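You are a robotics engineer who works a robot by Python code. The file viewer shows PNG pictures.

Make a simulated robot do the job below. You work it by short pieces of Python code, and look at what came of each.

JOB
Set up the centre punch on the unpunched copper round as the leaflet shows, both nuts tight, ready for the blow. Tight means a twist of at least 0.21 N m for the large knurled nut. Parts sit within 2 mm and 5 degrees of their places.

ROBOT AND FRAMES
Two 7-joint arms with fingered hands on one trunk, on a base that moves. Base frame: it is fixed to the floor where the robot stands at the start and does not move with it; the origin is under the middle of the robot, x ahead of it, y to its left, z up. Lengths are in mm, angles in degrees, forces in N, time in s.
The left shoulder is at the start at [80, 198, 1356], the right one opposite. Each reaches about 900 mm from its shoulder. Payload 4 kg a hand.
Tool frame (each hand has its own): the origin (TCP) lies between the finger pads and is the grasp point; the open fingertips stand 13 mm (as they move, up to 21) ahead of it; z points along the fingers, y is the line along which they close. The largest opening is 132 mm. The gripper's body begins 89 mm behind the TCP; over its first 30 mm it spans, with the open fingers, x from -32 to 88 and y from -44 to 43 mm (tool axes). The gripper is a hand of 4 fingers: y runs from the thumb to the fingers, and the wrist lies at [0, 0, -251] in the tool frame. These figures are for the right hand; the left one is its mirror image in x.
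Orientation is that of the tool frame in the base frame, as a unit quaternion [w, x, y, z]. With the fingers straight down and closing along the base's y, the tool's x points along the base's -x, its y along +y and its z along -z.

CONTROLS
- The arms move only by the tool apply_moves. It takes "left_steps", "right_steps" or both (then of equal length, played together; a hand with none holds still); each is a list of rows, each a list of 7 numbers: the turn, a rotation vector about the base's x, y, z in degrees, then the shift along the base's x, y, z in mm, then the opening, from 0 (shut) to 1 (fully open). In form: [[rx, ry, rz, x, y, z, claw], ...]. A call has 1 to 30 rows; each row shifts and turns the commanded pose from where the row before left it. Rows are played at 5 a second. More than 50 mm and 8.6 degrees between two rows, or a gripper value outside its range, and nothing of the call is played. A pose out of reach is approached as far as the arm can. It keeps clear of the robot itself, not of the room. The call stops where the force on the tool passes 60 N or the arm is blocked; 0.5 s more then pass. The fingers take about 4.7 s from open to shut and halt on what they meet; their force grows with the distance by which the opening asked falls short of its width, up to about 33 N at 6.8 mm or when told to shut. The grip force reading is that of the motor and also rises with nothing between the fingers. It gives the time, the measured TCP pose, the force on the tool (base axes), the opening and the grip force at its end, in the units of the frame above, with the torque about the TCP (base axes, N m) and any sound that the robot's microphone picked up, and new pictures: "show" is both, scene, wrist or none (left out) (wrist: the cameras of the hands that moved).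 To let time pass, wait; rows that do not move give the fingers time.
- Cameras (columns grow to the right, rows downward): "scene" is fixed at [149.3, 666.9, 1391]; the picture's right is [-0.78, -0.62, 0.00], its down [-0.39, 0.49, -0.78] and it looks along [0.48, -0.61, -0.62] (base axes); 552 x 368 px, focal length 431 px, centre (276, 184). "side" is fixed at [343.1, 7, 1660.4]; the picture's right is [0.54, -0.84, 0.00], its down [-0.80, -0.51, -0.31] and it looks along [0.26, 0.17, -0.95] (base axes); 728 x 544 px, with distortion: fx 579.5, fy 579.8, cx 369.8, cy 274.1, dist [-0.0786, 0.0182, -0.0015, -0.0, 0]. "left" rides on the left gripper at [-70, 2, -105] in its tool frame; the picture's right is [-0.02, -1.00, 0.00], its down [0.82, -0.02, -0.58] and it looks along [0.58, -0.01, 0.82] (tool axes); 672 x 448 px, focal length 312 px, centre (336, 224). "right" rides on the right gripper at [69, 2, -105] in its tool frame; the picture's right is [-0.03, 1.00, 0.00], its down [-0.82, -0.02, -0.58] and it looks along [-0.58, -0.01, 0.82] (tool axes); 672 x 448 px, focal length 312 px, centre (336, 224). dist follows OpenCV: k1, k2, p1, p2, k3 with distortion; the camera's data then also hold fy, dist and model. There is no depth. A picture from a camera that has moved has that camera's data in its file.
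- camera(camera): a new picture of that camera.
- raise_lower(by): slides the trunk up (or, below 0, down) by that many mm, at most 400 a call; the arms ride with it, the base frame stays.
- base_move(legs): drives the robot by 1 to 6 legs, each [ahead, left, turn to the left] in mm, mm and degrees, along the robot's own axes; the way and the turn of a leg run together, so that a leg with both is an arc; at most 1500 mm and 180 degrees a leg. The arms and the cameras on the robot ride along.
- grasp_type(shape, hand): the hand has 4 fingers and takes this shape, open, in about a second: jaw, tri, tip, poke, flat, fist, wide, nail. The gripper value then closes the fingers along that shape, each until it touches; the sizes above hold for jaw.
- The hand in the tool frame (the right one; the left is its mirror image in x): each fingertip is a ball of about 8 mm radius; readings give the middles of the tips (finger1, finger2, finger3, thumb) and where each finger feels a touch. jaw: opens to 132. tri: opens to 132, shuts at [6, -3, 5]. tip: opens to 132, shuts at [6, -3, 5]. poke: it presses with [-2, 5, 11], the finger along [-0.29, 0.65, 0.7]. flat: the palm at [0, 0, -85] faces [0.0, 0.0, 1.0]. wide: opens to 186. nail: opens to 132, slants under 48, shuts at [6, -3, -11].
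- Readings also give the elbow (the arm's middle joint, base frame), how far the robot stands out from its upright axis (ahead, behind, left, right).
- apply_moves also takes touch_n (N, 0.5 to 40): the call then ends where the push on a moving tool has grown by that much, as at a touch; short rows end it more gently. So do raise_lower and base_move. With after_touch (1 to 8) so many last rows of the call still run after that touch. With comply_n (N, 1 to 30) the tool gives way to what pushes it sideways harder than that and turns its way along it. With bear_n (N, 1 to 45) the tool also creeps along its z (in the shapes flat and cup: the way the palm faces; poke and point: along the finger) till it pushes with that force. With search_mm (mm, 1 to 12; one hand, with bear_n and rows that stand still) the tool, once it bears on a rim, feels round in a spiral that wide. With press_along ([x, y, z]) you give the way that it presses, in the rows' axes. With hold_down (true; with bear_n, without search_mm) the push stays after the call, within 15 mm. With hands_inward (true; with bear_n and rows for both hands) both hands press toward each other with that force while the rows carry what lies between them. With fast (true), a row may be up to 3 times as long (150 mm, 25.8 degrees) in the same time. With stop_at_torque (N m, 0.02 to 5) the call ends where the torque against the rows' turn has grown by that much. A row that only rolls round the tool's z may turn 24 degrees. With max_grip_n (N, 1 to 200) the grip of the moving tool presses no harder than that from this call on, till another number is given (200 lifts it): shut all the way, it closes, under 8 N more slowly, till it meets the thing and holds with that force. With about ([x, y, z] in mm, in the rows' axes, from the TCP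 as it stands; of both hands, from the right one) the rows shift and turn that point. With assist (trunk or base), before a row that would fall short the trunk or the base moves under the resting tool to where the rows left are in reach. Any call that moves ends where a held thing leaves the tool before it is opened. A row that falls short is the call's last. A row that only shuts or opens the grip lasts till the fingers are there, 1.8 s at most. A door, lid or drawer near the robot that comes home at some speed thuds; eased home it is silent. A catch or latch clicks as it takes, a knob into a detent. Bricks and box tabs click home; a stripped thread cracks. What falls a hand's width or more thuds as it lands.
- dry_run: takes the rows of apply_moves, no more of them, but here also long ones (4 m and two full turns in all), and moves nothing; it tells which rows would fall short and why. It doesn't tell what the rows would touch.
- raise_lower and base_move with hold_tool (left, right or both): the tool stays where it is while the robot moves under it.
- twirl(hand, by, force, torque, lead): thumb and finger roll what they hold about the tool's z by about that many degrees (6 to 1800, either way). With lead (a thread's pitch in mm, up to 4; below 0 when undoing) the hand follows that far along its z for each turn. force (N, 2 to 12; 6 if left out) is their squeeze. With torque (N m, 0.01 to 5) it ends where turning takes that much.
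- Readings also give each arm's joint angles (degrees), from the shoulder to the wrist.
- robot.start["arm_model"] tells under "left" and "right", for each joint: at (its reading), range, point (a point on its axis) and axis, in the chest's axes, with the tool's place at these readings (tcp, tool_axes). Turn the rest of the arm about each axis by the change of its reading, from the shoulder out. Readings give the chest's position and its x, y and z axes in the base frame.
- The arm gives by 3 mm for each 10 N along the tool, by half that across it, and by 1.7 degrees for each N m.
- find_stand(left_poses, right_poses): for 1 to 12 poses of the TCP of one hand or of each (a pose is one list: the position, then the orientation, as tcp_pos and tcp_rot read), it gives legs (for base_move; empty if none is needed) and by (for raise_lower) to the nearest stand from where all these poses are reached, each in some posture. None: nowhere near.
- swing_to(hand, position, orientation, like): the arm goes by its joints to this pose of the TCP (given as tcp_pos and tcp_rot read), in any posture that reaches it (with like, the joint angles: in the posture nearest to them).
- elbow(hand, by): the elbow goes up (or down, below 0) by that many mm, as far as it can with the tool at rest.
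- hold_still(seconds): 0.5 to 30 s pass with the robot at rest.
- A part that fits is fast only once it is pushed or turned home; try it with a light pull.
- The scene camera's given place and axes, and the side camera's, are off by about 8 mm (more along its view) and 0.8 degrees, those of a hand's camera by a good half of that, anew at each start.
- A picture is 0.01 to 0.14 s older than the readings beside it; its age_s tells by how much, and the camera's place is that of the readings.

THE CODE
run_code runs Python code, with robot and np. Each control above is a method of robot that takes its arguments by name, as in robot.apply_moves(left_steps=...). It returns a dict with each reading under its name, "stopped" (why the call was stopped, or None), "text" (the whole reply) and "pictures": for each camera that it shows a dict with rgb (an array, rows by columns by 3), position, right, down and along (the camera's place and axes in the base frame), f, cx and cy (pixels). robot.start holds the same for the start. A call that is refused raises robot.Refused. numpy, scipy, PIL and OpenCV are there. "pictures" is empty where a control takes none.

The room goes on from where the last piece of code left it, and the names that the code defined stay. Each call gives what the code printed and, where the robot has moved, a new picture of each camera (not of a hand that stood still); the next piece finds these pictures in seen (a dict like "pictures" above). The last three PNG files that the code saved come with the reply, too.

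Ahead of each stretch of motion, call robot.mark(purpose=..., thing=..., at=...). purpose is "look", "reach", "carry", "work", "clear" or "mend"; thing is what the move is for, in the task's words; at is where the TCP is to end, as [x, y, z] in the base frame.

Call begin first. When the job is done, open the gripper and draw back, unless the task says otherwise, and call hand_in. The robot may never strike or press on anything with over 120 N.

Request:
begin()

```text
The code runs in /workdir/runs/start0.
clock: 0.0
left_tcp_pos: [343.1, 181.5, 1010.1]
left_tcp_rot: [0.0, 0.0, 1.0, 0.0]
left_ft_force: [-0.1, 0.2, 0.9]
left_torque: [0.01, 0.02, 0.05]
left_gripper_width: 131.8
left_grasp_force: 0.1
left_shape: jaw
left_fingertips: [[-17.8, 74.2, 5.3], [17.9, 73.7, 4.8], [17.1, -74.4, 5.2], [-18.1, -74.1, 5.1]]
left_joint angles: [-3.6, -61.6, 95.1, 83.5, 70.2, -159.7, 163.9]
left_elbow: [59.2, 201.6, 1157.4]
right_tcp_pos: [375.5, -99.1, 965.4]
right_tcp_rot: [0.0, 0.0, 1.0, 0.0]
right_ft_force: [0.0, 0.0, 0.6]
right_torque: [-0.01, 0.01, -0.05]
right_gripper_width: 131.8
right_grasp_force: 0.0
right_shape: jaw
right_fingertips: [[18.0, 73.9, 5.3], [-19.0, 74.8, 5.0], [-17.4, -74.0, 5.4], [17.9, -74.1, 4.8]]
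right_joint angles: [-18.4, -37.4, 72.6, 82.7, 106.6, 163.1, 35.0]
right_elbow: [102.2, -187.4, 1107.4]
trunk travel left (down, up): [-766.0, 74.0]
robot x, y, heading: [0.6, 2.1, 0.2]
stands out: [439.0, 275.0, 275.0, 299.0]
chest position: [1.5, -0.6, 1355.7]
chest axes: [[1.0, 0.0, -0.0009], [0.0, 1.0, -0.0002], [0.0009, 0.0002, 1.0]]
at 0 s; pictures: scene, right, left, side
```

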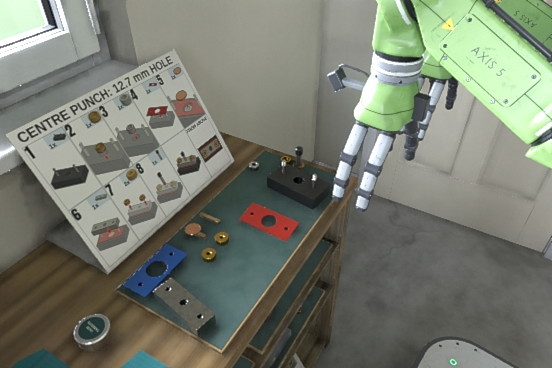

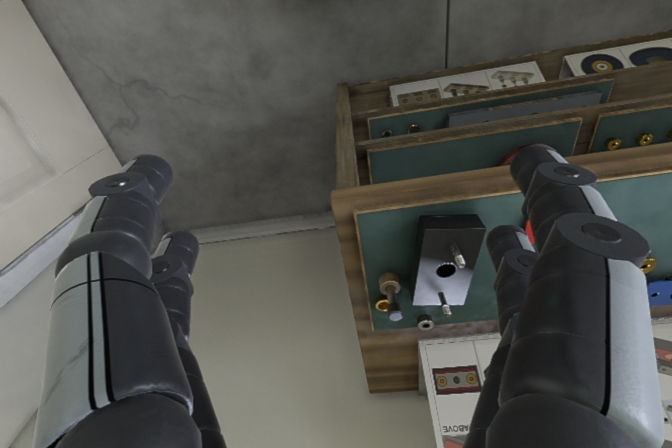

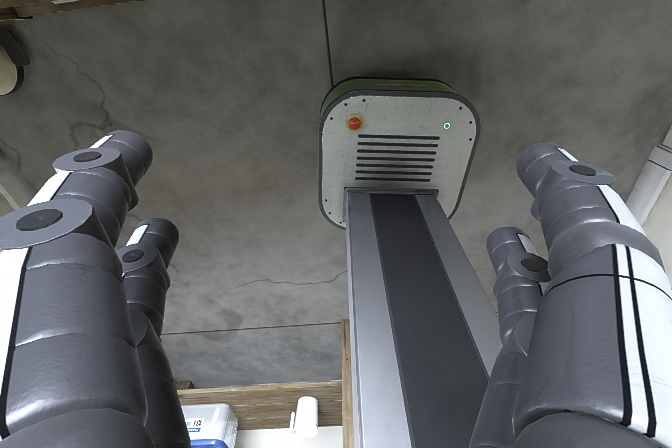

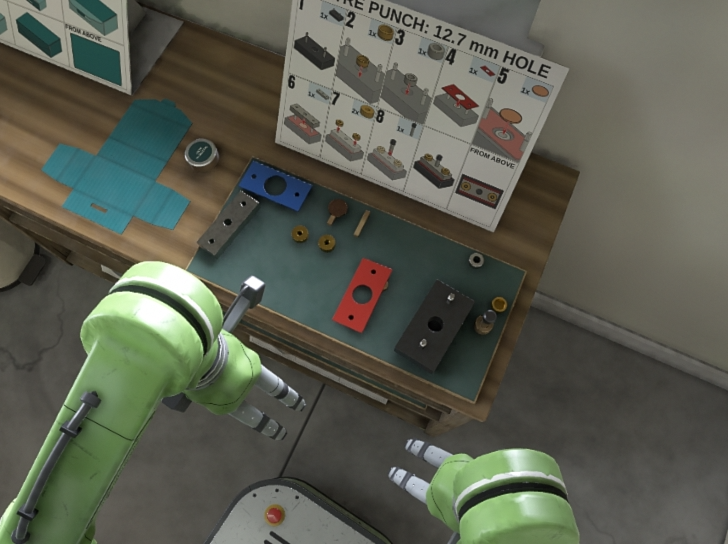

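```python
from PIL import Image
import cv2
print(robot.start.keys())
P=robot.start['pictures']
for k,v in P.items():
    print(k,{a:(b if a!='rgb' else b.shape) for a,b in v.items()})
def crop(img,box,s,name):
    x0,y0,x1,y1=box
    im=cv2.resize(np.ascontiguousarray(img[y0:y1,x0:x1]),None,fx=s,fy=s,interpolation=cv2.INTER_CUBIC)
    Image.fromarray(im).save(name)
crop(P['side']['rgb'],(270,0,580,240),4,'a.png')
crop(P['scene']['rgb'],(0,40,250,280),4,'b.png')
crop(P['side']['rgb'],(180,140,540,410),3.5,'c.png')
print(robot.start['arm_model'])
```

```text
dict_keys(['stopped', 'text', 'clock', 'left_tcp_pos', 'left_tcp_rot', 'left_ft_force', 'left_torque', 'left_gripper_width', 'left_grasp_force', 'left_shape', 'left_fingertips', 'left_joint angles', 'left_elbow', 'right_tcp_pos', 'right_tcp_rot', 'right_ft_force', 'right_torque', 'right_gripper_width', 'right_grasp_force', 'right_shape', 'right_fingertips', 'right_joint angles', 'right_elbow', 'trunk travel left (down, up)', 'robot x, y, heading', 'stands out', 'chest position', 'chest axes', 'pictures', 'arm_model'])
scene {'position': array([ 149.3,  666.9, 1391. ]), 'right': array([-0.784 , -0.6208,  0.    ]), 'down': array([-0.3876,  0.4896, -0.7811]), 'along': array([ 0.4849, -0.6123, -0.6245]), 'f': 431.1, 'cx': 276.0, 'cy': 184.0, 'age_s': 0.124, 'rgb': (368, 552, 3)}
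right {'position': array([ 305.4,  -97.3, 1069.2]), 'right': array([2.440e-02, 9.997e-01, 5.000e-04]), 'down': array([ 0.8166, -0.0203,  0.5768]), 'along': array([ 0.5766, -0.0137, -0.8169]), 'f': 311.8, 'cx': 336.0, 'cy': 224.0, 'age_s': 0.035, 'rgb': (448, 672, 3)}
left {'position': array([ 413.4,  182.4, 1115.1]), 'right': array([ 2.600e-02, -9.997e-01, -4.000e-04]), 'down': array([-0.8156, -0.0214,  0.5782]), 'along': array([-0.5779, -0.0146, -0.8159]), 'f': 311.8, 'cx': 336.0, 'cy': 224.0, 'age_s': 0.038, 'rgb': (448, 672, 3)}
side {'position': array([ 343.1,    7. , 1660.4]), 'right': array([ 0.5352, -0.8447,  0.    ]), 'down': array([-0.803 , -0.5087, -0.3106]), 'along': array([ 0.2624,  0.1662, -0.9505]), 'f': 579.5, 'cx': 369.8, 'cy': 274.1, 'fy': 579.8, 'dist': array([-0.0786,  0.0182, -0.0015, -0.    ,  0.    ]), 'model': 'radial', 'age_s': 0.097, 'rgb': (544, 728, 3)}
{'left': {'at': [-3.64, -61.59, 95.11, 83.46, 70.21, -159.65, 163.85], 'range': [[-107.0, 107.0], [-66.0, 124.0], [-26.0, 95.0], [2.0, 147.0], [-164.0, 164.0], [-164.0, 164.0], [-172.0, 172.0]], 'point': [[78.7, 197.3, 100.3], [78.8, 197.3, 0.2], [-68.5, 206.7, -79.8], [54.1, 198.9, -199.8], [157.3, 192.4, -187.5], [341.7, 180.6, -93.2], [341.8, 180.7, -163.2]], 'axis': [[-0.0009, -0.0002, 1.0], [-0.0635, -0.998, -0.0002], [-0.0635, -0.998, -0.0002], [-0.0635, -0.998, -0.0002], [-0.889, 0.0566, -0.4545], [-0.8328, -0.2409, 0.4984], [-0.0019, -0.0009, 1.0]], 'slides': [False, False, False, False, False, False, False], 'tcp': [342.2, 180.8, -344.6], 'tool_axes': [[-1.0, 0.0005, -0.0018], [0.0005, 1.0, 0.0009], [0.0019, 0.0009, -1.0]]}, 'right': {'at': [-18.41, -37.45, 72.56, 82.75, 106.57, 163.07, 34.98], 'range': [[-107.0, 107.0], [-66.0, 124.0], [-26.0, 95.0], [2.0, 147.0], [-164.0, 164.0], [-164.0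, 164.0], [-172.0, 172.0]], 'point': [[78.7, -197.8, 100.2], [78.8, -197.7, 0.2], [-18.0, -230.0, -133.2], [101.8, -190.1, -249.8], [199.6, -157.6, -235.9], [373.6, -99.7, -138.9], [373.7, -99.6, -208.9]], 'axis': [[0.0009, 0.0002, -1.0], [0.3158, -0.9488, 0.0001], [0.3158, -0.9488, 0.0001], [0.3158, -0.9488, 0.0001], [0.8385, 0.2791, 0.468], [0.7099, 0.4965, -0.4995], [0.0009, 0.0002, -1.0]], 'slides': [False, False, False, False, False, False, False], 'tcp': [373.8, -99.6, -390.2], 'tool_axes': [[-1.0, 0.0, -0.0009], [0.0, 1.0, 0.0002], [0.0009, 0.0002, -1.0]]}}
at 0 s; pictures: a.png, b.png, c.png
```

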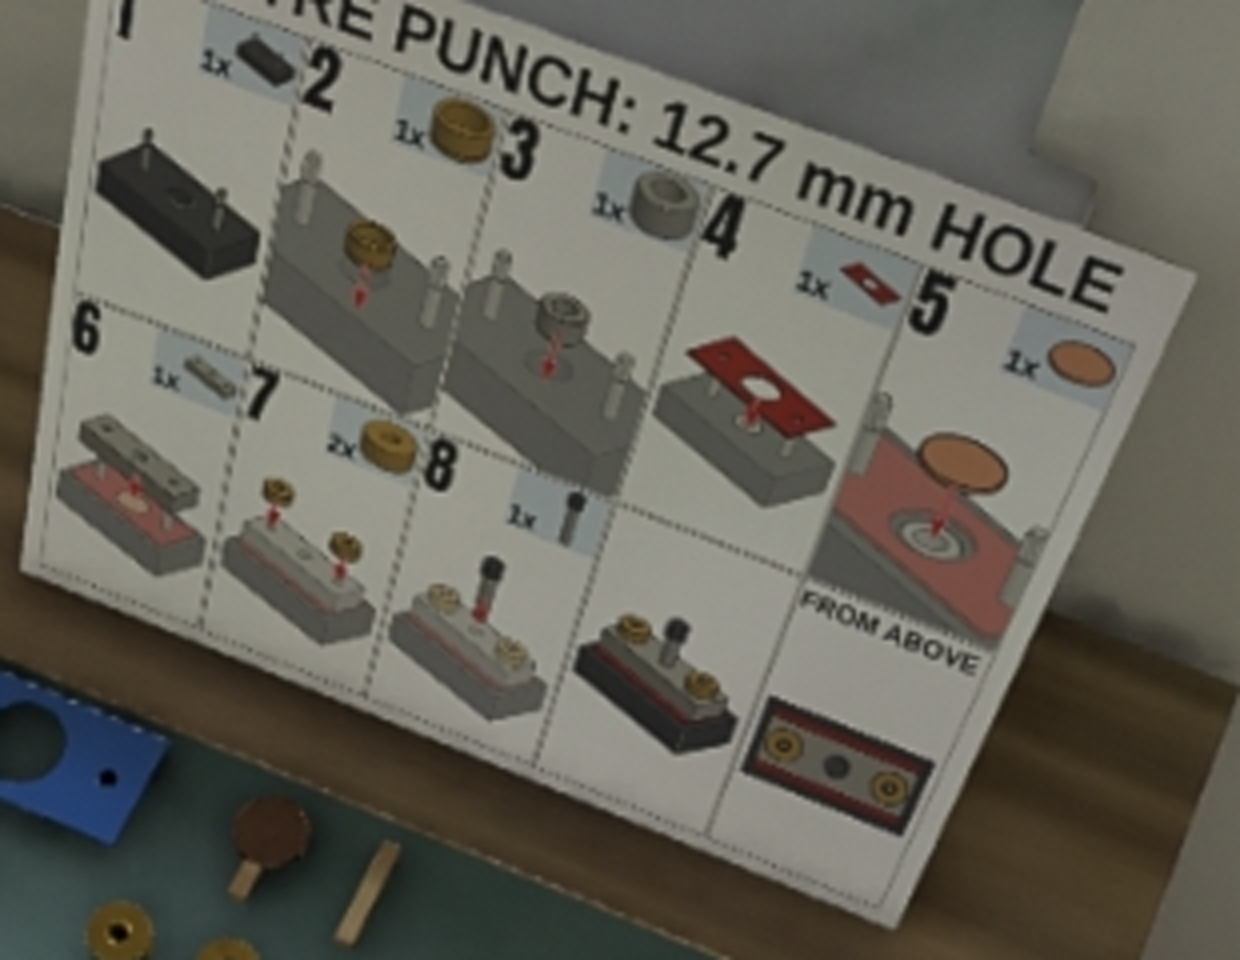

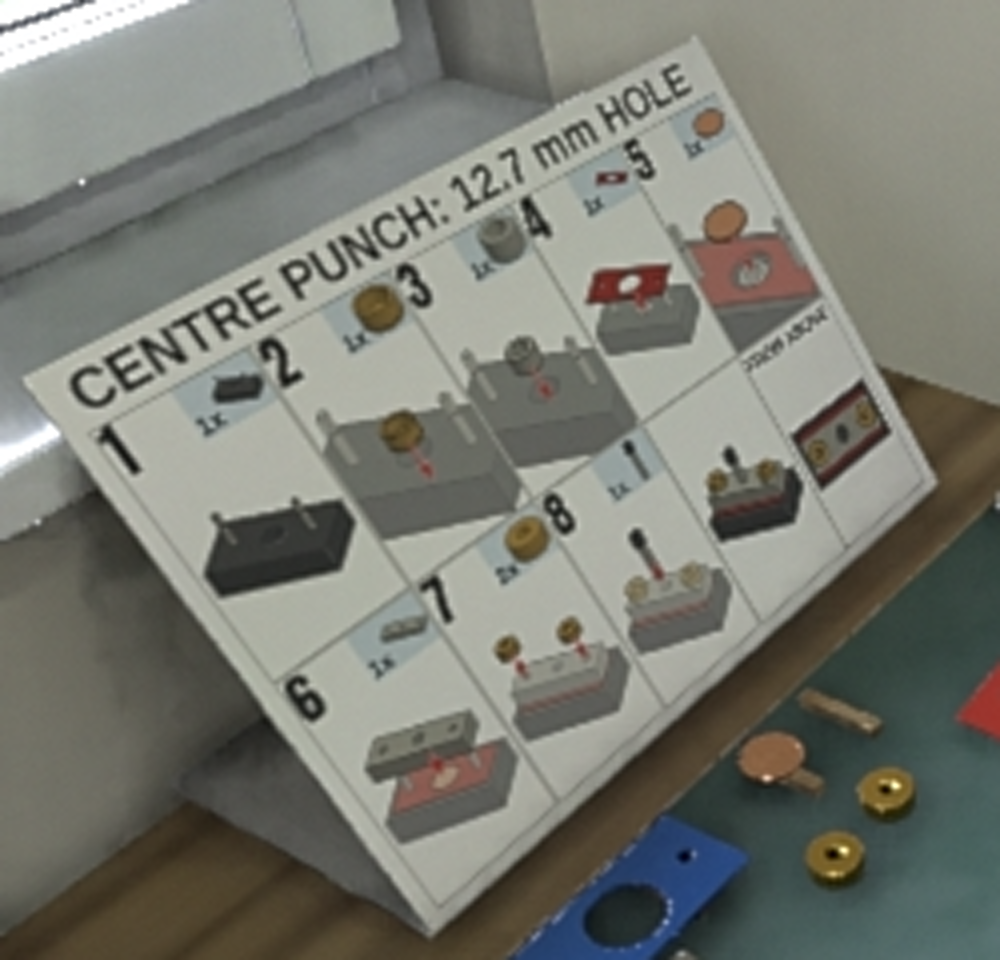

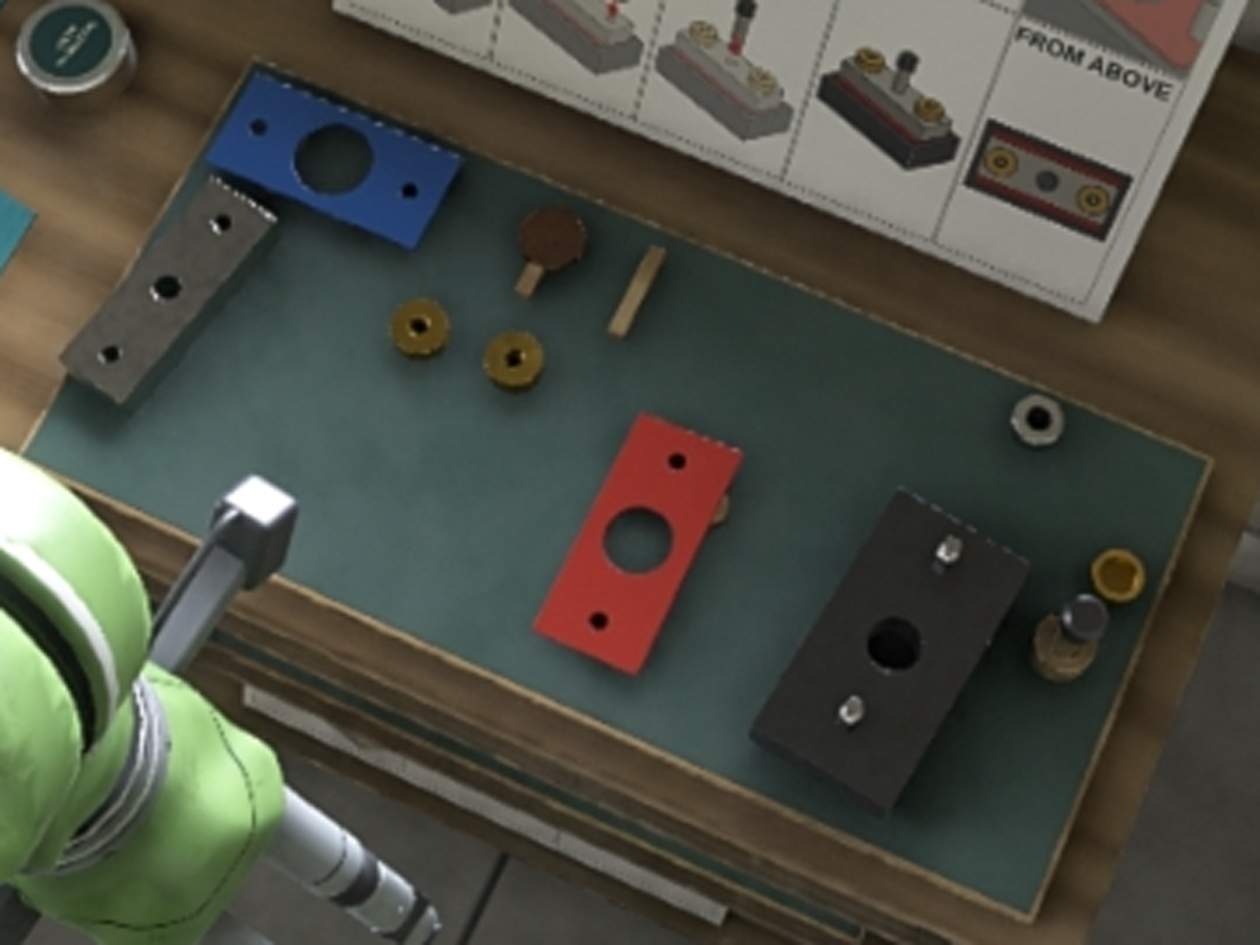

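```python
def avgpic(cam,n=6):
    ims=[];p=None
    for i in range(n):
        r=robot.camera(camera=cam); p=r['pictures'][cam]; ims.append(p['rgb'].astype(np.float32))
    p=dict(p); p['rgb']=np.clip(np.mean(ims,0),0,255).astype(np.uint8)
    p['std']=float(np.std(ims,0).mean())
    return p
S0={c:avgpic(c) for c in ['scene','side','right']}
print([S0[c]['std'] for c in S0])
crop(S0['scene']['rgb'],(230,135,350,250),9,'a.png')
crop(S0['right']['rgb'],(350,195,510,345),7,'b.png')
crop(S0['scene']['rgb'],(110,195,250,345),7,'c.png')
print(robot.camera(camera='side')['text'])
```

```text
[0.7106513381004333, 0.6618215441703796, 1.7336946725845337]
taken
at 0 s; pictures: a.png, b.png, c.png
```

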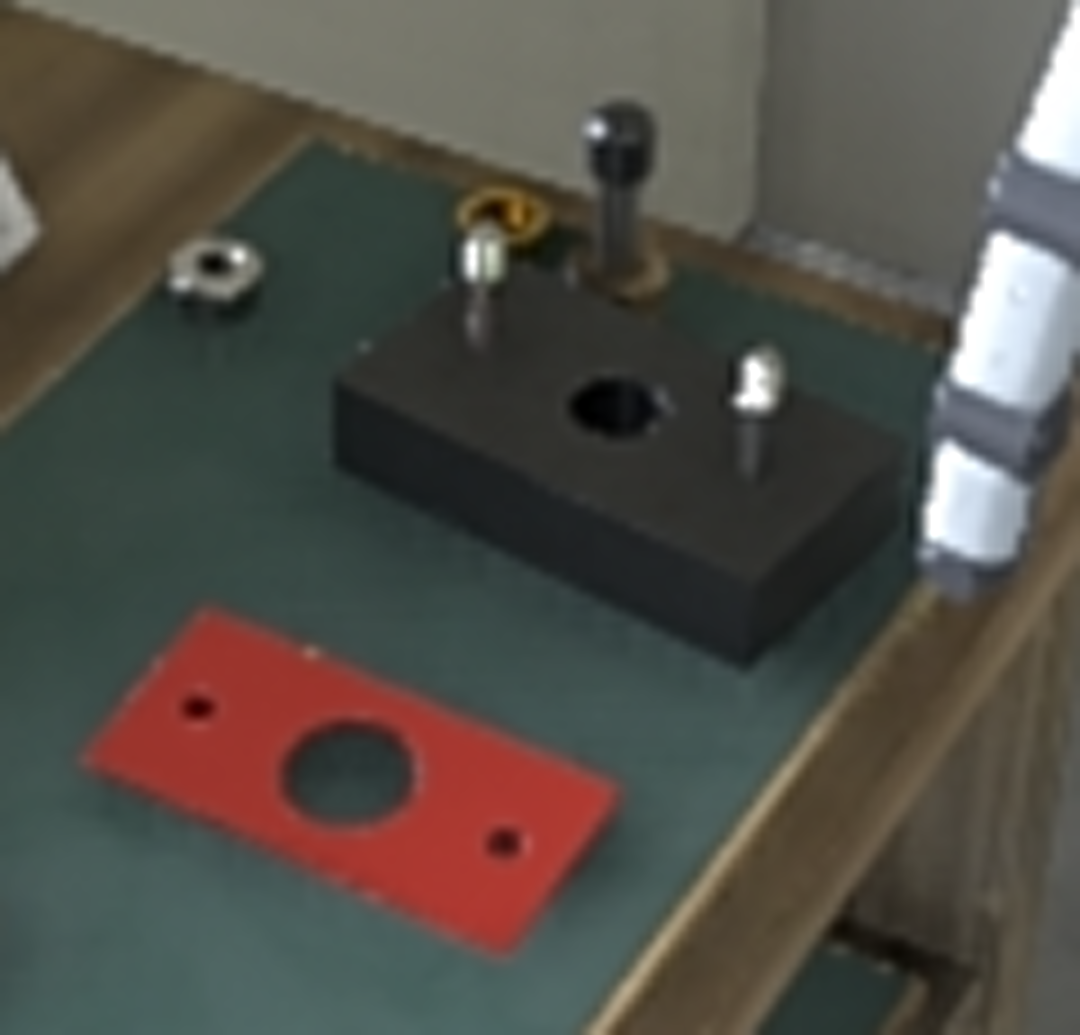

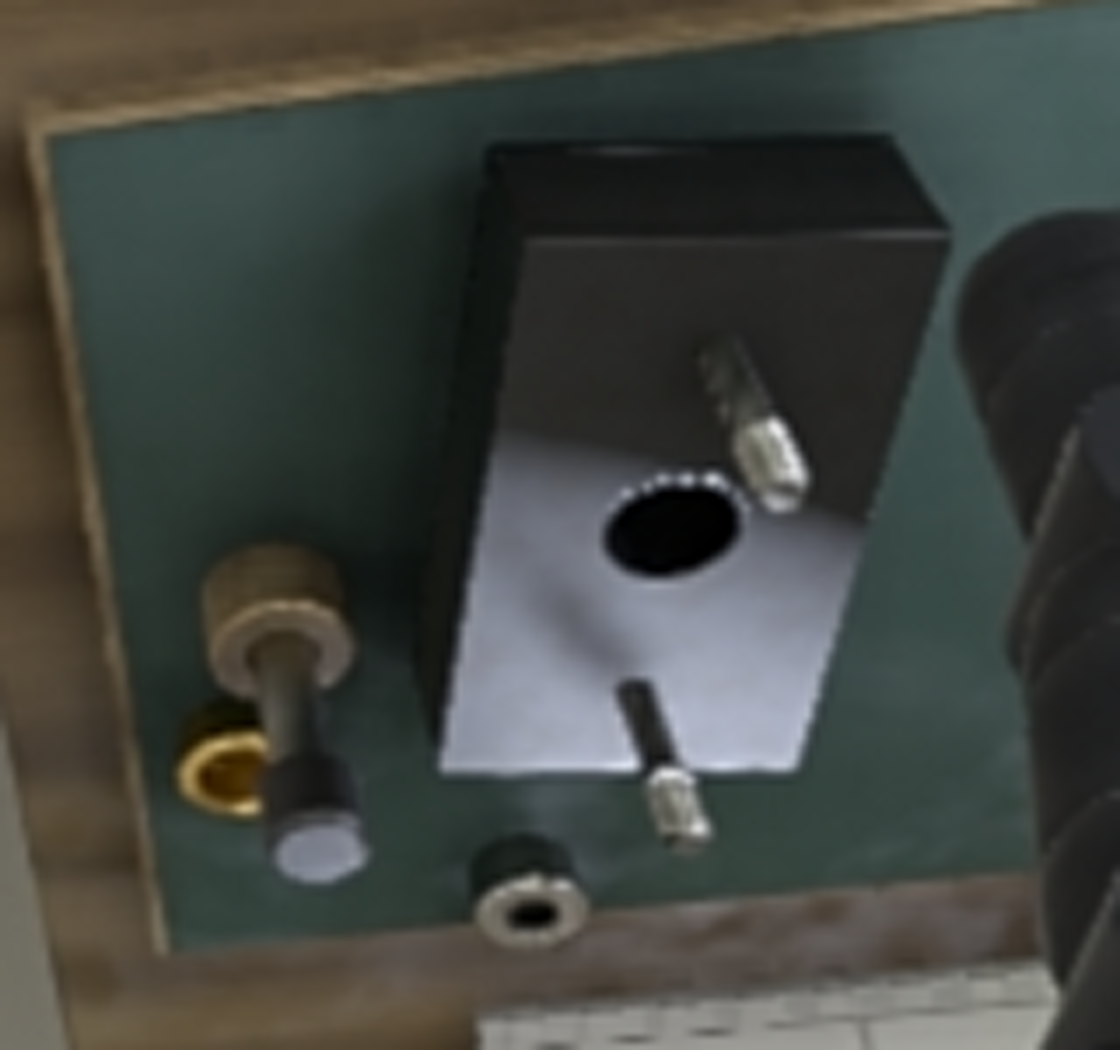

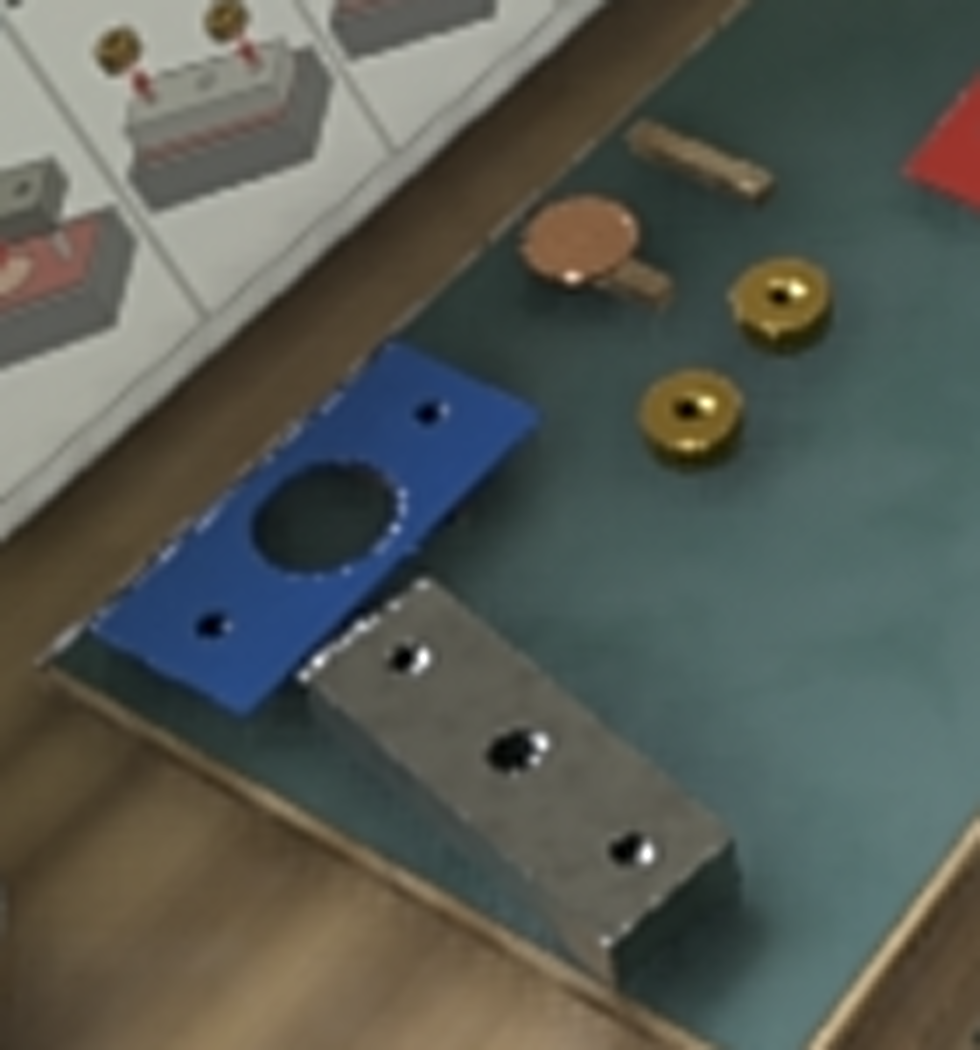

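```python
crop(S0['side']['rgb'],(325,10,465,130),8,'a.png')
crop(S0['side']['rgb'],(385,240,535,385),7,'b.png')
crop(S0['side']['rgb'],(280,185,400,340),7,'c.png')
```

```text
at 0 s; pictures: a.png, b.png, c.png
```

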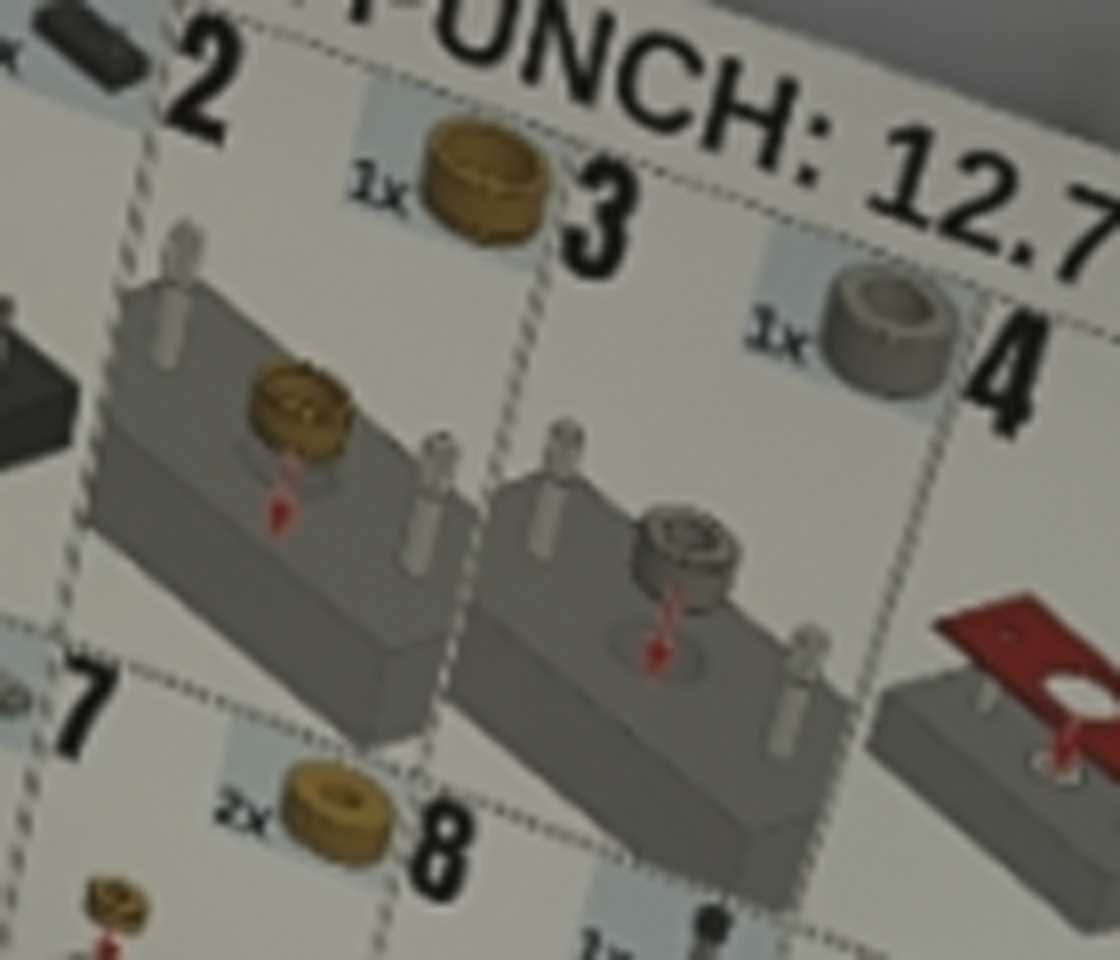

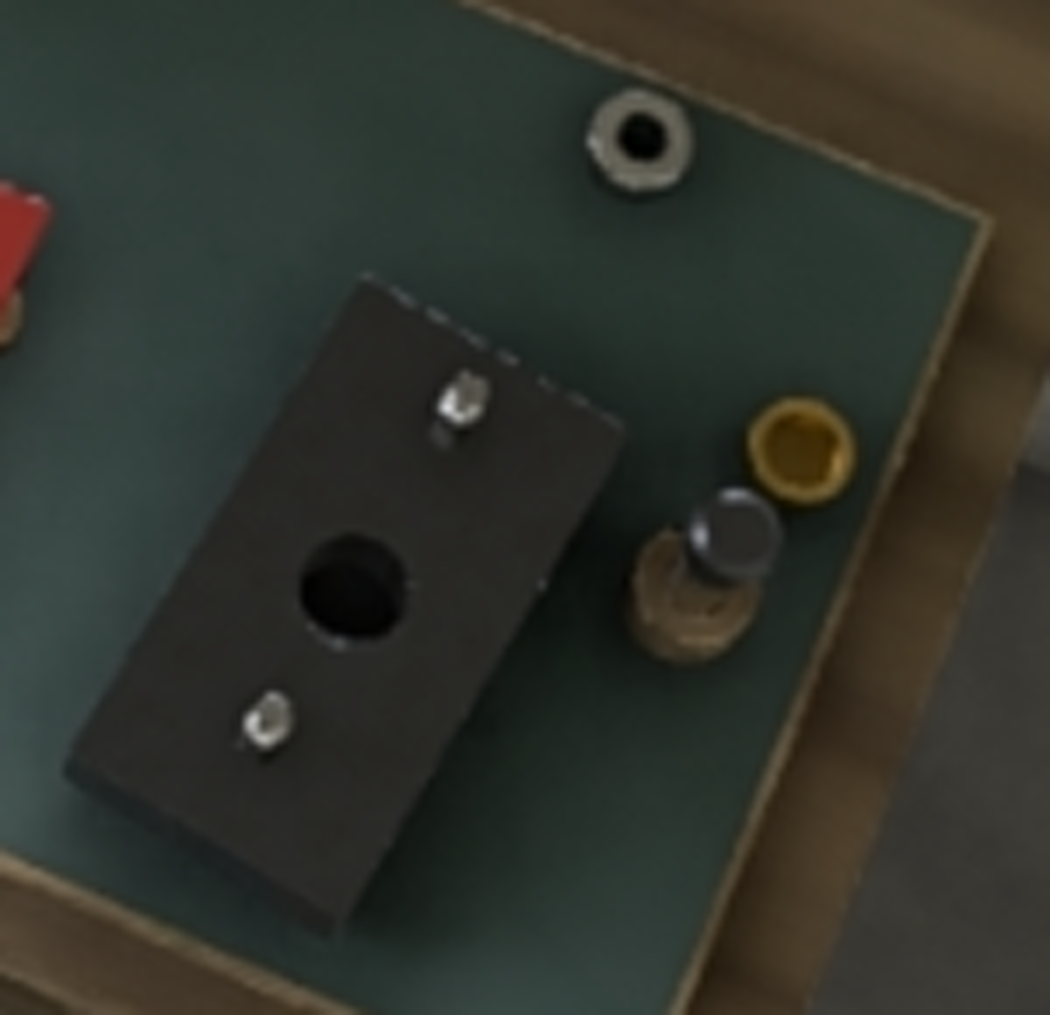

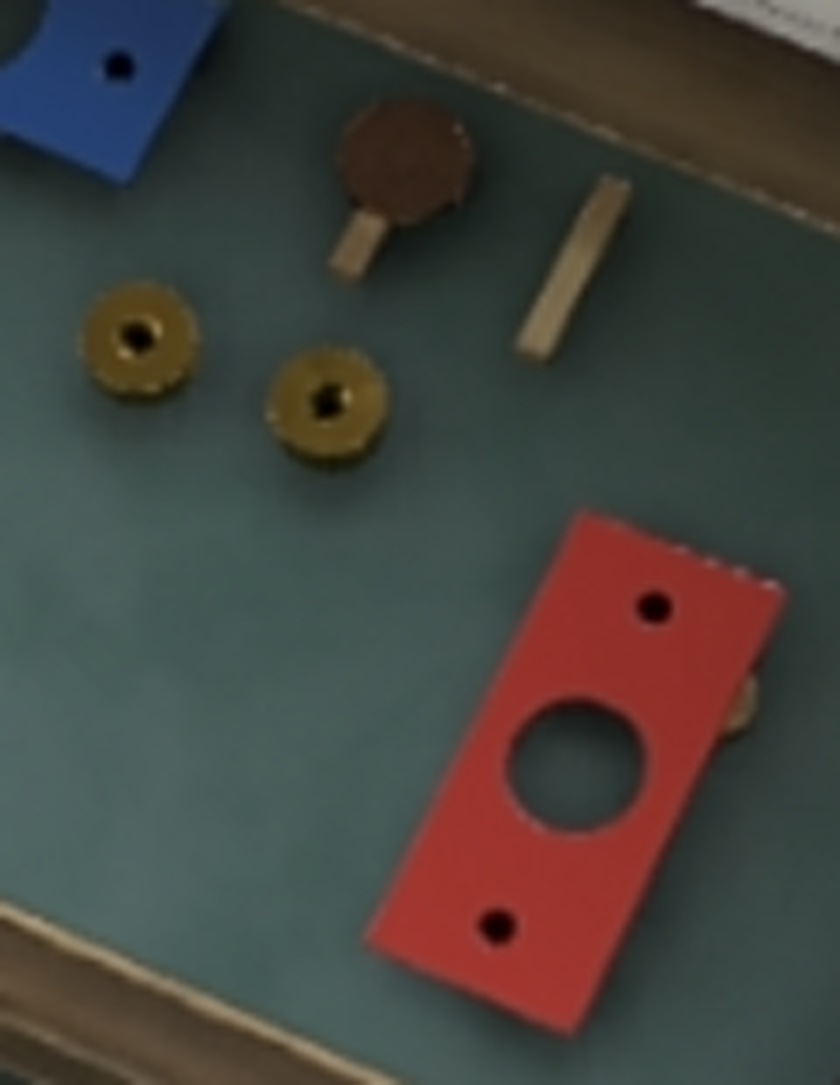

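```python
from scipy.spatial.transform import Rotation as Rot
from scipy.optimize import least_squares
def camR(p): 
    M=np.array([p['right'],p['down'],p['along']],float).T
    u,s,vt=np.linalg.svd(M); return u@vt
def proj(p,X):
    X=np.atleast_2d(np.array(X,float)); c=(X-p['position'])@camR(p)
    x=c[:,0]/c[:,2]; y=c[:,1]/c[:,2]
    if 'dist' in p:
        k1,k2,p1,p2,k3=p['dist']; r2=x*x+y*y; k=1+k1*r2+k2*r2**2+k3*r2**3
        x,y=x*k+2*p1*x*y+p2*(r2+2*x*x), y*k+p1*(r2+2*y*y)+2*p2*x*y
    return np.stack([p['cx']+p['f']*x,p['cy']+p.get('fy',p['f'])*y],1)
def ray(p,uv):
    x=(uv[0]-p['cx'])/p['f']; y=(uv[1]-p['cy'])/p.get('fy',p['f'])
    if 'dist' in p:
        x,y=cv2.undistortPoints(np.array([[[x,y]]],float),np.eye(3),np.array(p['dist'],float))[0,0]
    d=camR(p)@np.array([x,y,1.]); return np.array(p['position'],float),d/np.linalg.norm(d)
def onz(p,uv,z):
    o,d=ray(p,uv); return o+d*(z-o[2])/d[2]
def tri(obs):
    A=np.zeros((3,3));b=np.zeros(3)
    for p,uv in obs:
        o,d=ray(p,uv);M=np.eye(3)-np.outer(d,d);A+=M;b+=M@o
    X=np.linalg.solve(A,b); return X,[np.round(proj(p,X)[0]-uv,1) for p,uv in obs]
np.set_printoptions(precision=2,suppress=True,linewidth=160)
def cc(x0,y0,s): return lambda X,Y: np.array([x0+X/s,y0+Y/s])
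sb=cc(385,240,7); sc=cc(280,185,7); na=cc(230,135,9); nc=cc(110,195,7); rb=cc(350,195,7); s35=cc(180,140,3.5)
OBS={
'die':dict(side=sb(641,138),scene=na(214,265),right=rb(532,911)),
'cup':dict(side=sb(801,450),scene=na(503,213),right=rb(235,772)),
'punch':dict(side=sb(736,533),scene=na(620,125),right=rb(319,850)),
'hole':dict(side=sb(353,589),scene=na(617,407),right=rb(673,527)),
'studF':dict(side=sb(468,390),scene=na(484,232),right=rb(688,838)),
'studN':dict(side=sb(272,712),scene=na(762,357),right=rb(783,495)),
'bFL':dict(side=sb(365,272),scene=na(335,380),right=rb(800,770)),
'bFR':dict(side=sb(627,425),right=rb(440,770)),
'bNL':dict(side=sb(75,750),scene=na(757,585),right=rb(950,232)),
'bNR':dict(side=sb(345,912),scene=na(915,440),right=rb(525,238)),
'bNLbot':dict(scene=na(748,668),right=rb(890,135)),
'matFR':dict(side=sb(990,217),scene=na(315,135),right=rb(163,955)),
'redF':dict(side=sc(654,607),scene=na(198,707)),
'redN':dict(side=sc(497,927),scene=na(504,842)),
'redC':dict(side=sc(576,766),scene=na(348,773)),
'rFR':dict(side=sc(790,590),scene=na(210,603)),
'rNR':dict(side=sc(573,1038),scene=na(625,792)),
'rNL':dict(side=sc(363,940),scene=na(503,960)),
'rFL':dict(side=sc(582,508),scene=na(80,762)),
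'cu':dict(side=sc(406,160),scene=nc(581,238)),
'nutL':dict(side=sc(140,338),scene=nc(691,409)),
'nutR':dict(side=sc(328,401),scene=nc(782,296)),
'barF':dict(side=s35(222,222),scene=nc(408,658)),
'barC':dict(side=s35(166,288),scene=nc(517,749)),
'barN':dict(side=s35(110,354),scene=nc(632,850)),
'blueR':dict(side=s35(409,190),scene=nc(430,412)),
'blueL':dict(side=s35(259,127),scene=nc(212,625)),
}
for k,o in OBS.items():
    X,e=tri([(S0[c],uv) for c,uv in o.items()]); print(k,X,e)
```

```text
die [711.65  31.35 768.99] [array([ 0.9, -4.8]), array([3.2, 1.8]), array([0.3, 0.7])]
cup [664.99 -36.71 768.93] [array([ 0.9, -4.8]), array([3.2, 1.7]), array([0.2, 1. ])]
punch [623.44 -30.86 819.99] [array([ 1. , -5.3]), array([3.3, 1.3]), array([0.2, 0.2])]
hole [577.14  32.79 788.18] [array([ 1.3, -4.9]), array([3.3, 1.4]), array([0.6, 0.1])]
studF [619.32  33.09 822.58] [array([ 1.3, -5. ]), array([3.3, 1.7]), array([0.7, 0.6])]
studN [536.18  32.35 823.53] [array([ 1.7, -5. ]), array([3.3, 1.3]), array([ 1.1, -0.3])]
bFL [640.99  68.05 788.39] [array([ 0.7, -4.4]), array([2.8, 1. ]), array([ 0.2, -0.4])]
bFR [632.84  -2.92 794.15] [array([0.4, 0.1]), array([ 0.5, -0.2])]
bNL [513.38  65.67 787.09] [array([ 1.3, -4.6]), array([3. , 0.9]), array([ 0.6, -0.7])]
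bNR [513.09  -2.46 788.37] [array([ 1.1, -4. ]), array([2.7, 1. ]), array([0.4, 0.1])]
bNLbot [518.45  67.11 758.32] [array([0.9, 1.1]), array([-0.1,  2.5])]
matFR [742.66 -47.7  756.74] [array([ 0.3, -4.4]), array([2.7, 1.5]), array([-0.3,  0.8])]
redF [603.78 164.07 765.96] [array([ 0.6, -4.6]), array([3.3, 1.3])]
redN [520.52 153.4  764.26] [array([ 0.8, -4.8]), array([3.5, 1.3])]
redC [562.04 158.75 765.21] [array([ 0.7, -4.8]), array([3.5, 1.3])]
rFR [622.26 138.56 771.34] [array([ 0.5, -4.4]), array([3. , 1.3])]
rNR [507.61 124.53 766.18] [array([ 0.8, -4.7]), array([3.4, 1.2])]
rNL [502.23 178.35 758.2 ] [array([ 0.8, -4.4]), array([3.4, 1.2])]
rFL [616.48 192.25 761.57] [array([ 0.5, -4.4]), array([3.2, 1.3])]
cu [667.09 275.33 767.09] [array([ 0.3, -4.3]), array([3.3, 1.5])]
nutL [594.15 302.86 767.85] [array([ 0.4, -4.2]), array([3.4, 1.4])]
nutR [604.8  256.12 767.6 ] [array([ 0.4, -4.2]), array([3.2, 1.4])]
barF [584.2  410.81 777.41] [array([ 0.2, -3.6]), array([3.2, 1.4])]
barC [542.12 412.61 778.17] [array([ 0.3, -3.7]), array([3.4, 1.4])]
barN [500.78 414.84 777.35] [array([ 0.4, -3.4]), array([3.2, 1.3])]
blueR [649.84 348.17 767.75] [array([ 0.2, -3.9]), array([3.2, 1.4])]
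blueL [638.34 430.84 767.37] [array([ 0.1, -3.7]), array([3.3, 1.4])]
at 0 s; pictures: none, as the robot has not moved
```

```python
S0['left']=avgpic('left')
X,e=tri([(S0['side'],np.array([275,515.])),(S0['left'],np.array([354,122.]))]);print('button',X,e)
for uv in [(400,77),(325,100),(478,110)]: print('base',onz(S0['left'],uv,X[2]-40))
for uv in [(485,421),(200,283),(0,196),(578,172)]: print('table',onz(S0['side'],uv,752))
for uv in [(332,191),(560,160)]: print('table r',onz(S0['right'],uv,752))
for a,b in [((494,232),(235,160)),((276,142),(108,274)),((569,68),(174,49))]:
    print('leaflet',tri([(S0['side'],np.array(a,float)),(S0['scene'],np.array(b,float))]))
def qyaw(yaw):
    R=Rot.from_euler('z',yaw,degrees=True)*Rot.from_quat([0,1,0,0]); q=R.as_quat(); return [float(q[3]),float(q[0]),float(q[1]),float(q[2])]
RP=[[665,-37,765]+qyaw(0),[712,31,765]+qyaw(0),[577,33,795]+qyaw(0),[623,-31,920]+qyaw(0),[712,31,860]+qyaw(0),[577,33,920]+qyaw(0)]
LP=[[562,159,770]+qyaw(7),[667,275,765]+qyaw(7),[542,412,775]+qyaw(-3),[594,303,765]+qyaw(0),[577,33,795]+qyaw(0),[619,33,860]+qyaw(0),[536,33,860]+qyaw(0)]
print(robot.find_stand(left_poses=LP,right_poses=RP)['text'])
print(robot.find_stand(left_poses=LP+RP[:5])['text'])
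print(robot.find_stand(right_poses=LP+RP[:5])['text'])
```

```text
button [121.46 126.86 184.58] [array([ 3. , -0.6]), array([-1.8,  1.7])]
base [245.69  -4.6  144.58]
base [177.21 209.44 144.58]
base [ 160.31 -254.06  144.58]
table [ 488.04 -110.59  752.  ]
table [430.56 394.45 752.  ]
table [364.   800.92 752.  ]
table [951.77 -44.13 752.  ]
table r [ 482.4 -106.1  752. ]
table r [450.13 143.14 752.  ]
leaflet (array([776.04,  31.28, 755.13]), [array([ 0.4, -4.5]), array([2.7, 1.3])])
leaflet (array([720.93, 446.6 , 748.73]), [array([-0. , -3.3]), array([2.9, 1.3])])
leaflet (array([ 924.98,   53.11, 1011.67]), [array([ 0.3, -6. ]), array([3. , 2.1])])
legs: [[150.0, 0.0, 0.0]]
by: -100.0
legs: [[150.0, 0.0, 0.0], [0.0, 0.0, -15.0]]
by: -100.0
legs: [[150.0, 225.0, 0.0], [0.0, 0.0, 30.0]]
by: 0.0
at 0 s; pictures: scene, side
```

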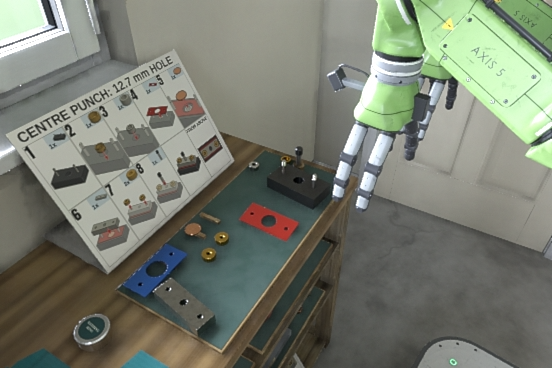

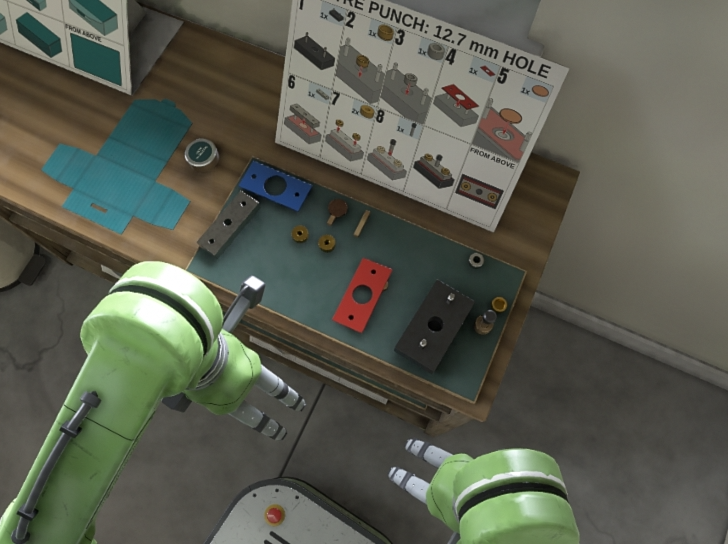

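```python
AM=robot.start['arm_model']
def fk(h,q):
    m=AM[h]; R=np.eye(3); t=np.zeros(3); pts=[]
    for i in range(7):
        a=np.array(m['axis'][i]);a/=np.linalg.norm(a); p=np.array(m['point'][i])
        pts.append(R@p+t)
        Ri=Rot.from_rotvec(a*np.radians(q[i]-m['at'][i])).as_matrix(); ti=p-Ri@p
        t=R@ti+t; R=R@Ri
    return R@np.array(m['tcp'])+t, R@np.array(m['tool_axes']).T, np.array(pts)
def Ryaw(y): return (Rot.from_euler('z',y,degrees=True)*Rot.from_quat([0,1,0,0])).as_matrix()
def ik(h,pos,R,chest,q0=None):
    m=AM[h]; rg=np.array(m['range']); q0=np.clip(np.array(m['at'] if q0 is None else q0),rg[:,0]+.5,rg[:,1]-.5)
    def f(q):
        p,Rq,_=fk(h,q); return np.r_[p+chest-pos,300*Rot.from_matrix(Rq@R.T).as_rotvec(),0.01*(q-q0)]
    s=least_squares(f,q0,bounds=(rg[:,0],rg[:,1])); return s.x,np.linalg.norm(s.fun[:6])
for dz in [-60,-100]:
  ch=np.array([151,60,1356+dz])
  print(dz)
  for h,L in [('right',[([665,-37,770],0),([712,31,770],0),([577,33,800],0),([623,-31,900],0),([577,33,900],0),([520,-150,920],0)]),('left',[([562,159,770],7),([562,159,870],7),([667,275,765],7),([542,412,775],-3),([542,412,870],-3),([577,33,795],0),([619,33,820],0),([536,33,860],0)])]:
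    for p,y in L: print(h,p,y,*ik(h,np.array(p),Ryaw(y),ch))
```

```text
-60
right [665, -37, 770] 0 [-13.03   2.06  36.69  58.17 139.26 119.71  62.29] 0.0038378078672971403
right [712, 31, 770] 0 [-19.28  20.46  25.63  45.54 143.51 111.87  72.8 ] 0.00660007665807536
right [577, 33, 800] 0 [-26.18 -12.59  44.38  72.91 131.49 132.3   67.67] 0.0030282312823186504
right [623, -31, 900] 0 [-15.19 -11.15  60.07  67.38 111.51 157.7   36.7 ] 0.0014145114797194185
right [577, 33, 900] 0 [-26.19 -15.71  61.13  72.05 107.83 161.74  44.01] 0.0012315289665346982
right [520, -150, 920] 0 [  2.42 -47.2   81.96  82.25 109.31 160.1   16.9 ] 0.0013359186109545733
left [562, 159, 770] 7 [ -16.5   -28.57   60.43   64.12   39.95 -118.27  153.43] 0.002763603617516748
left [562, 159, 870] 7 [ -16.49  -33.31   74.98   67.6    54.57 -140.79  168.05] 0.0017502246880879797
left [667, 275, 765] 7 [   2.32   -3.77   47.11   50.55   38.23 -115.17  132.91] 0.004612491932326774
left [542, 412, 775] -3 [  26.38  -25.88   55.54   68.77   42.06 -122.01  102.69] 0.004028357414897558
left [542, 412, 870] -3 [  26.38  -27.08   64.13   76.06   61.09 -149.13  121.72] 0.003246802988438684
left [577, 33, 795] 0 [ -32.88  -12.73   57.01   54.09   42.05 -121.91  164.9 ] 0.0034594072799169224
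left [619, 33, 820] 0 [ -29.97   -3.54   54.29   49.87   44.18 -125.47  164.12] 0.004036956896444672
left [536, 33, 860] 0 [ -36.24  -29.94   84.21   47.93   45.79 -128.05  172.  ] 0.004418681068801585
-100
right [665, -37, 770] 0 [-13.03   0.82  40.96  61.29 133.3  129.53  56.33] 0.0033149377959380767
right [712, 31, 770] 0 [-19.28  18.51  30.38  49.19 138.24 121.49  67.52] 0.005523203504608497
right [577, 33, 800] 0 [-26.19 -13.08  48.5   75.34 123.15 143.83  59.33] 0.0025790942609455027
right [623, -31, 900] 0 [-15.19 -14.46  73.98  58.51 105.7  164.    30.89] 0.0018271087132848756
right [577, 33, 900] 0 [-26.19 -21.07  78.51  60.6  105.71 164.    41.89] 0.0017879219126994339
right [520, -150, 920] 0 [  2.41 -53.59  95.    77.12 105.68 164.    13.27] 3.7297864160253673
left [562, 159, 770] 7 [ -16.5   -30.67   65.63   66.69   45.21 -127.15  158.69] 0.0023564461015716472
left [562, 159, 870] 7 [ -16.49  -37.36   87.07   62.01   58.52 -145.92  172.  ] 0.0019013553359257447
left [667, 275, 765] 7 [   2.32   -5.53   52.07   53.23   43.34 -124.13  138.01] 0.004057216970816588
left [542, 412, 775] -3 [  26.38  -26.85   58.98   72.6    48.55 -132.36  109.19] 0.003741715491795912
left [542, 412, 870] -3 [  26.37  -28.55   71.93   74.25   72.82 -162.44  133.46] 0.002457153359933339
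left [577, 33, 795] 0 [ -32.88  -14.22   62.59   55.34   47.42 -130.58  170.27] 0.0030906823510218804
left [619, 33, 820] 0 [ -29.97   -4.42   59.71   50.48   49.85 -134.19  169.79] 0.0036805811412904967
left [536, 33, 860] 0 [ -35.58  -33.01   95.     42.     47.42 -130.09  172.  ] 7.317142641338426
at 0 s; pictures: none, as the robot has not moved
```

```python
S0['right'].update(tcp=np.array(robot.start['right_tcp_pos']),q=np.array(robot.start['right_tcp_rot']))
S0['left'].update(tcp=np.array(robot.start['left_tcp_pos']),q=np.array(robot.start['left_tcp_rot']))
print(robot.start['right_tcp_rot'],robot.start['right_tcp_pos'])
robot.mark(purpose='reach',thing='brass cup',at=[525,-39,965])
r=robot.base_move(legs=[[150,60,0]])
print(r['text']); print(list(r['right_tcp_rot']),list(r['right_tcp_pos']))
```

```text
[0.0, 0.0, 1.0, 0.0] [375.5, -99.1, 965.4]
clock: 2.0
left_tcp_pos: [492.3, 240.3, 1010.4]
left_tcp_rot: [-0.002, 0.0, 1.0, 0.001]
left_ft_force: [-0.3, 0.2, -1.1]
left_torque: [-0.03, 0.02, -0.02]
left_gripper_width: 131.8
left_grasp_force: 0.0
left_shape: jaw
left_fingertips: [[-17.8, 74.2, 5.3], [17.9, 73.7, 4.8], [17.1, -74.4, 5.2], [-18.1, -74.1, 5.1]]
left_joint angles: [-3.7, -61.6, 95.2, 83.3, 70.2, -159.6, 163.9]
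left_elbow: [200.7, 260.2, 1157.4]
right_tcp_pos: [526.0, -38.1, 964.8]
right_tcp_rot: [-0.002, -0.001, 1.0, 0.0]
right_ft_force: [0.4, 0.4, 0.0]
right_torque: [0.0, 0.0, -0.04]
right_gripper_width: 131.8
right_grasp_force: 0.1
right_shape: jaw
right_fingertips: [[18.0, 73.9, 5.3], [-19.0, 74.8, 5.0], [-17.4, -74.0, 5.4], [17.9, -74.1, 4.8]]
right_joint angles: [-18.4, -37.4, 72.6, 82.6, 106.6, 163.1, 34.9]
right_elbow: [251.3, -130.3, 1107.7]
trunk travel left (down, up): [-766.0, 74.0]
robot x, y, heading: [149.4, 59.9, -0.1]
stands out: [441.0, 275.0, 275.0, 298.0]
chest position: [150.2, 61.1, 1355.7]
chest axes: [[1.0, 0.0, -0.0026], [0.0, 1.0, -0.0009], [0.0026, 0.0009, 1.0]]
[-0.002, -0.001, 1.0, 0.0] [526.0, -38.1, 964.8]
at 2 s; pictures: scene, right, left, side
```

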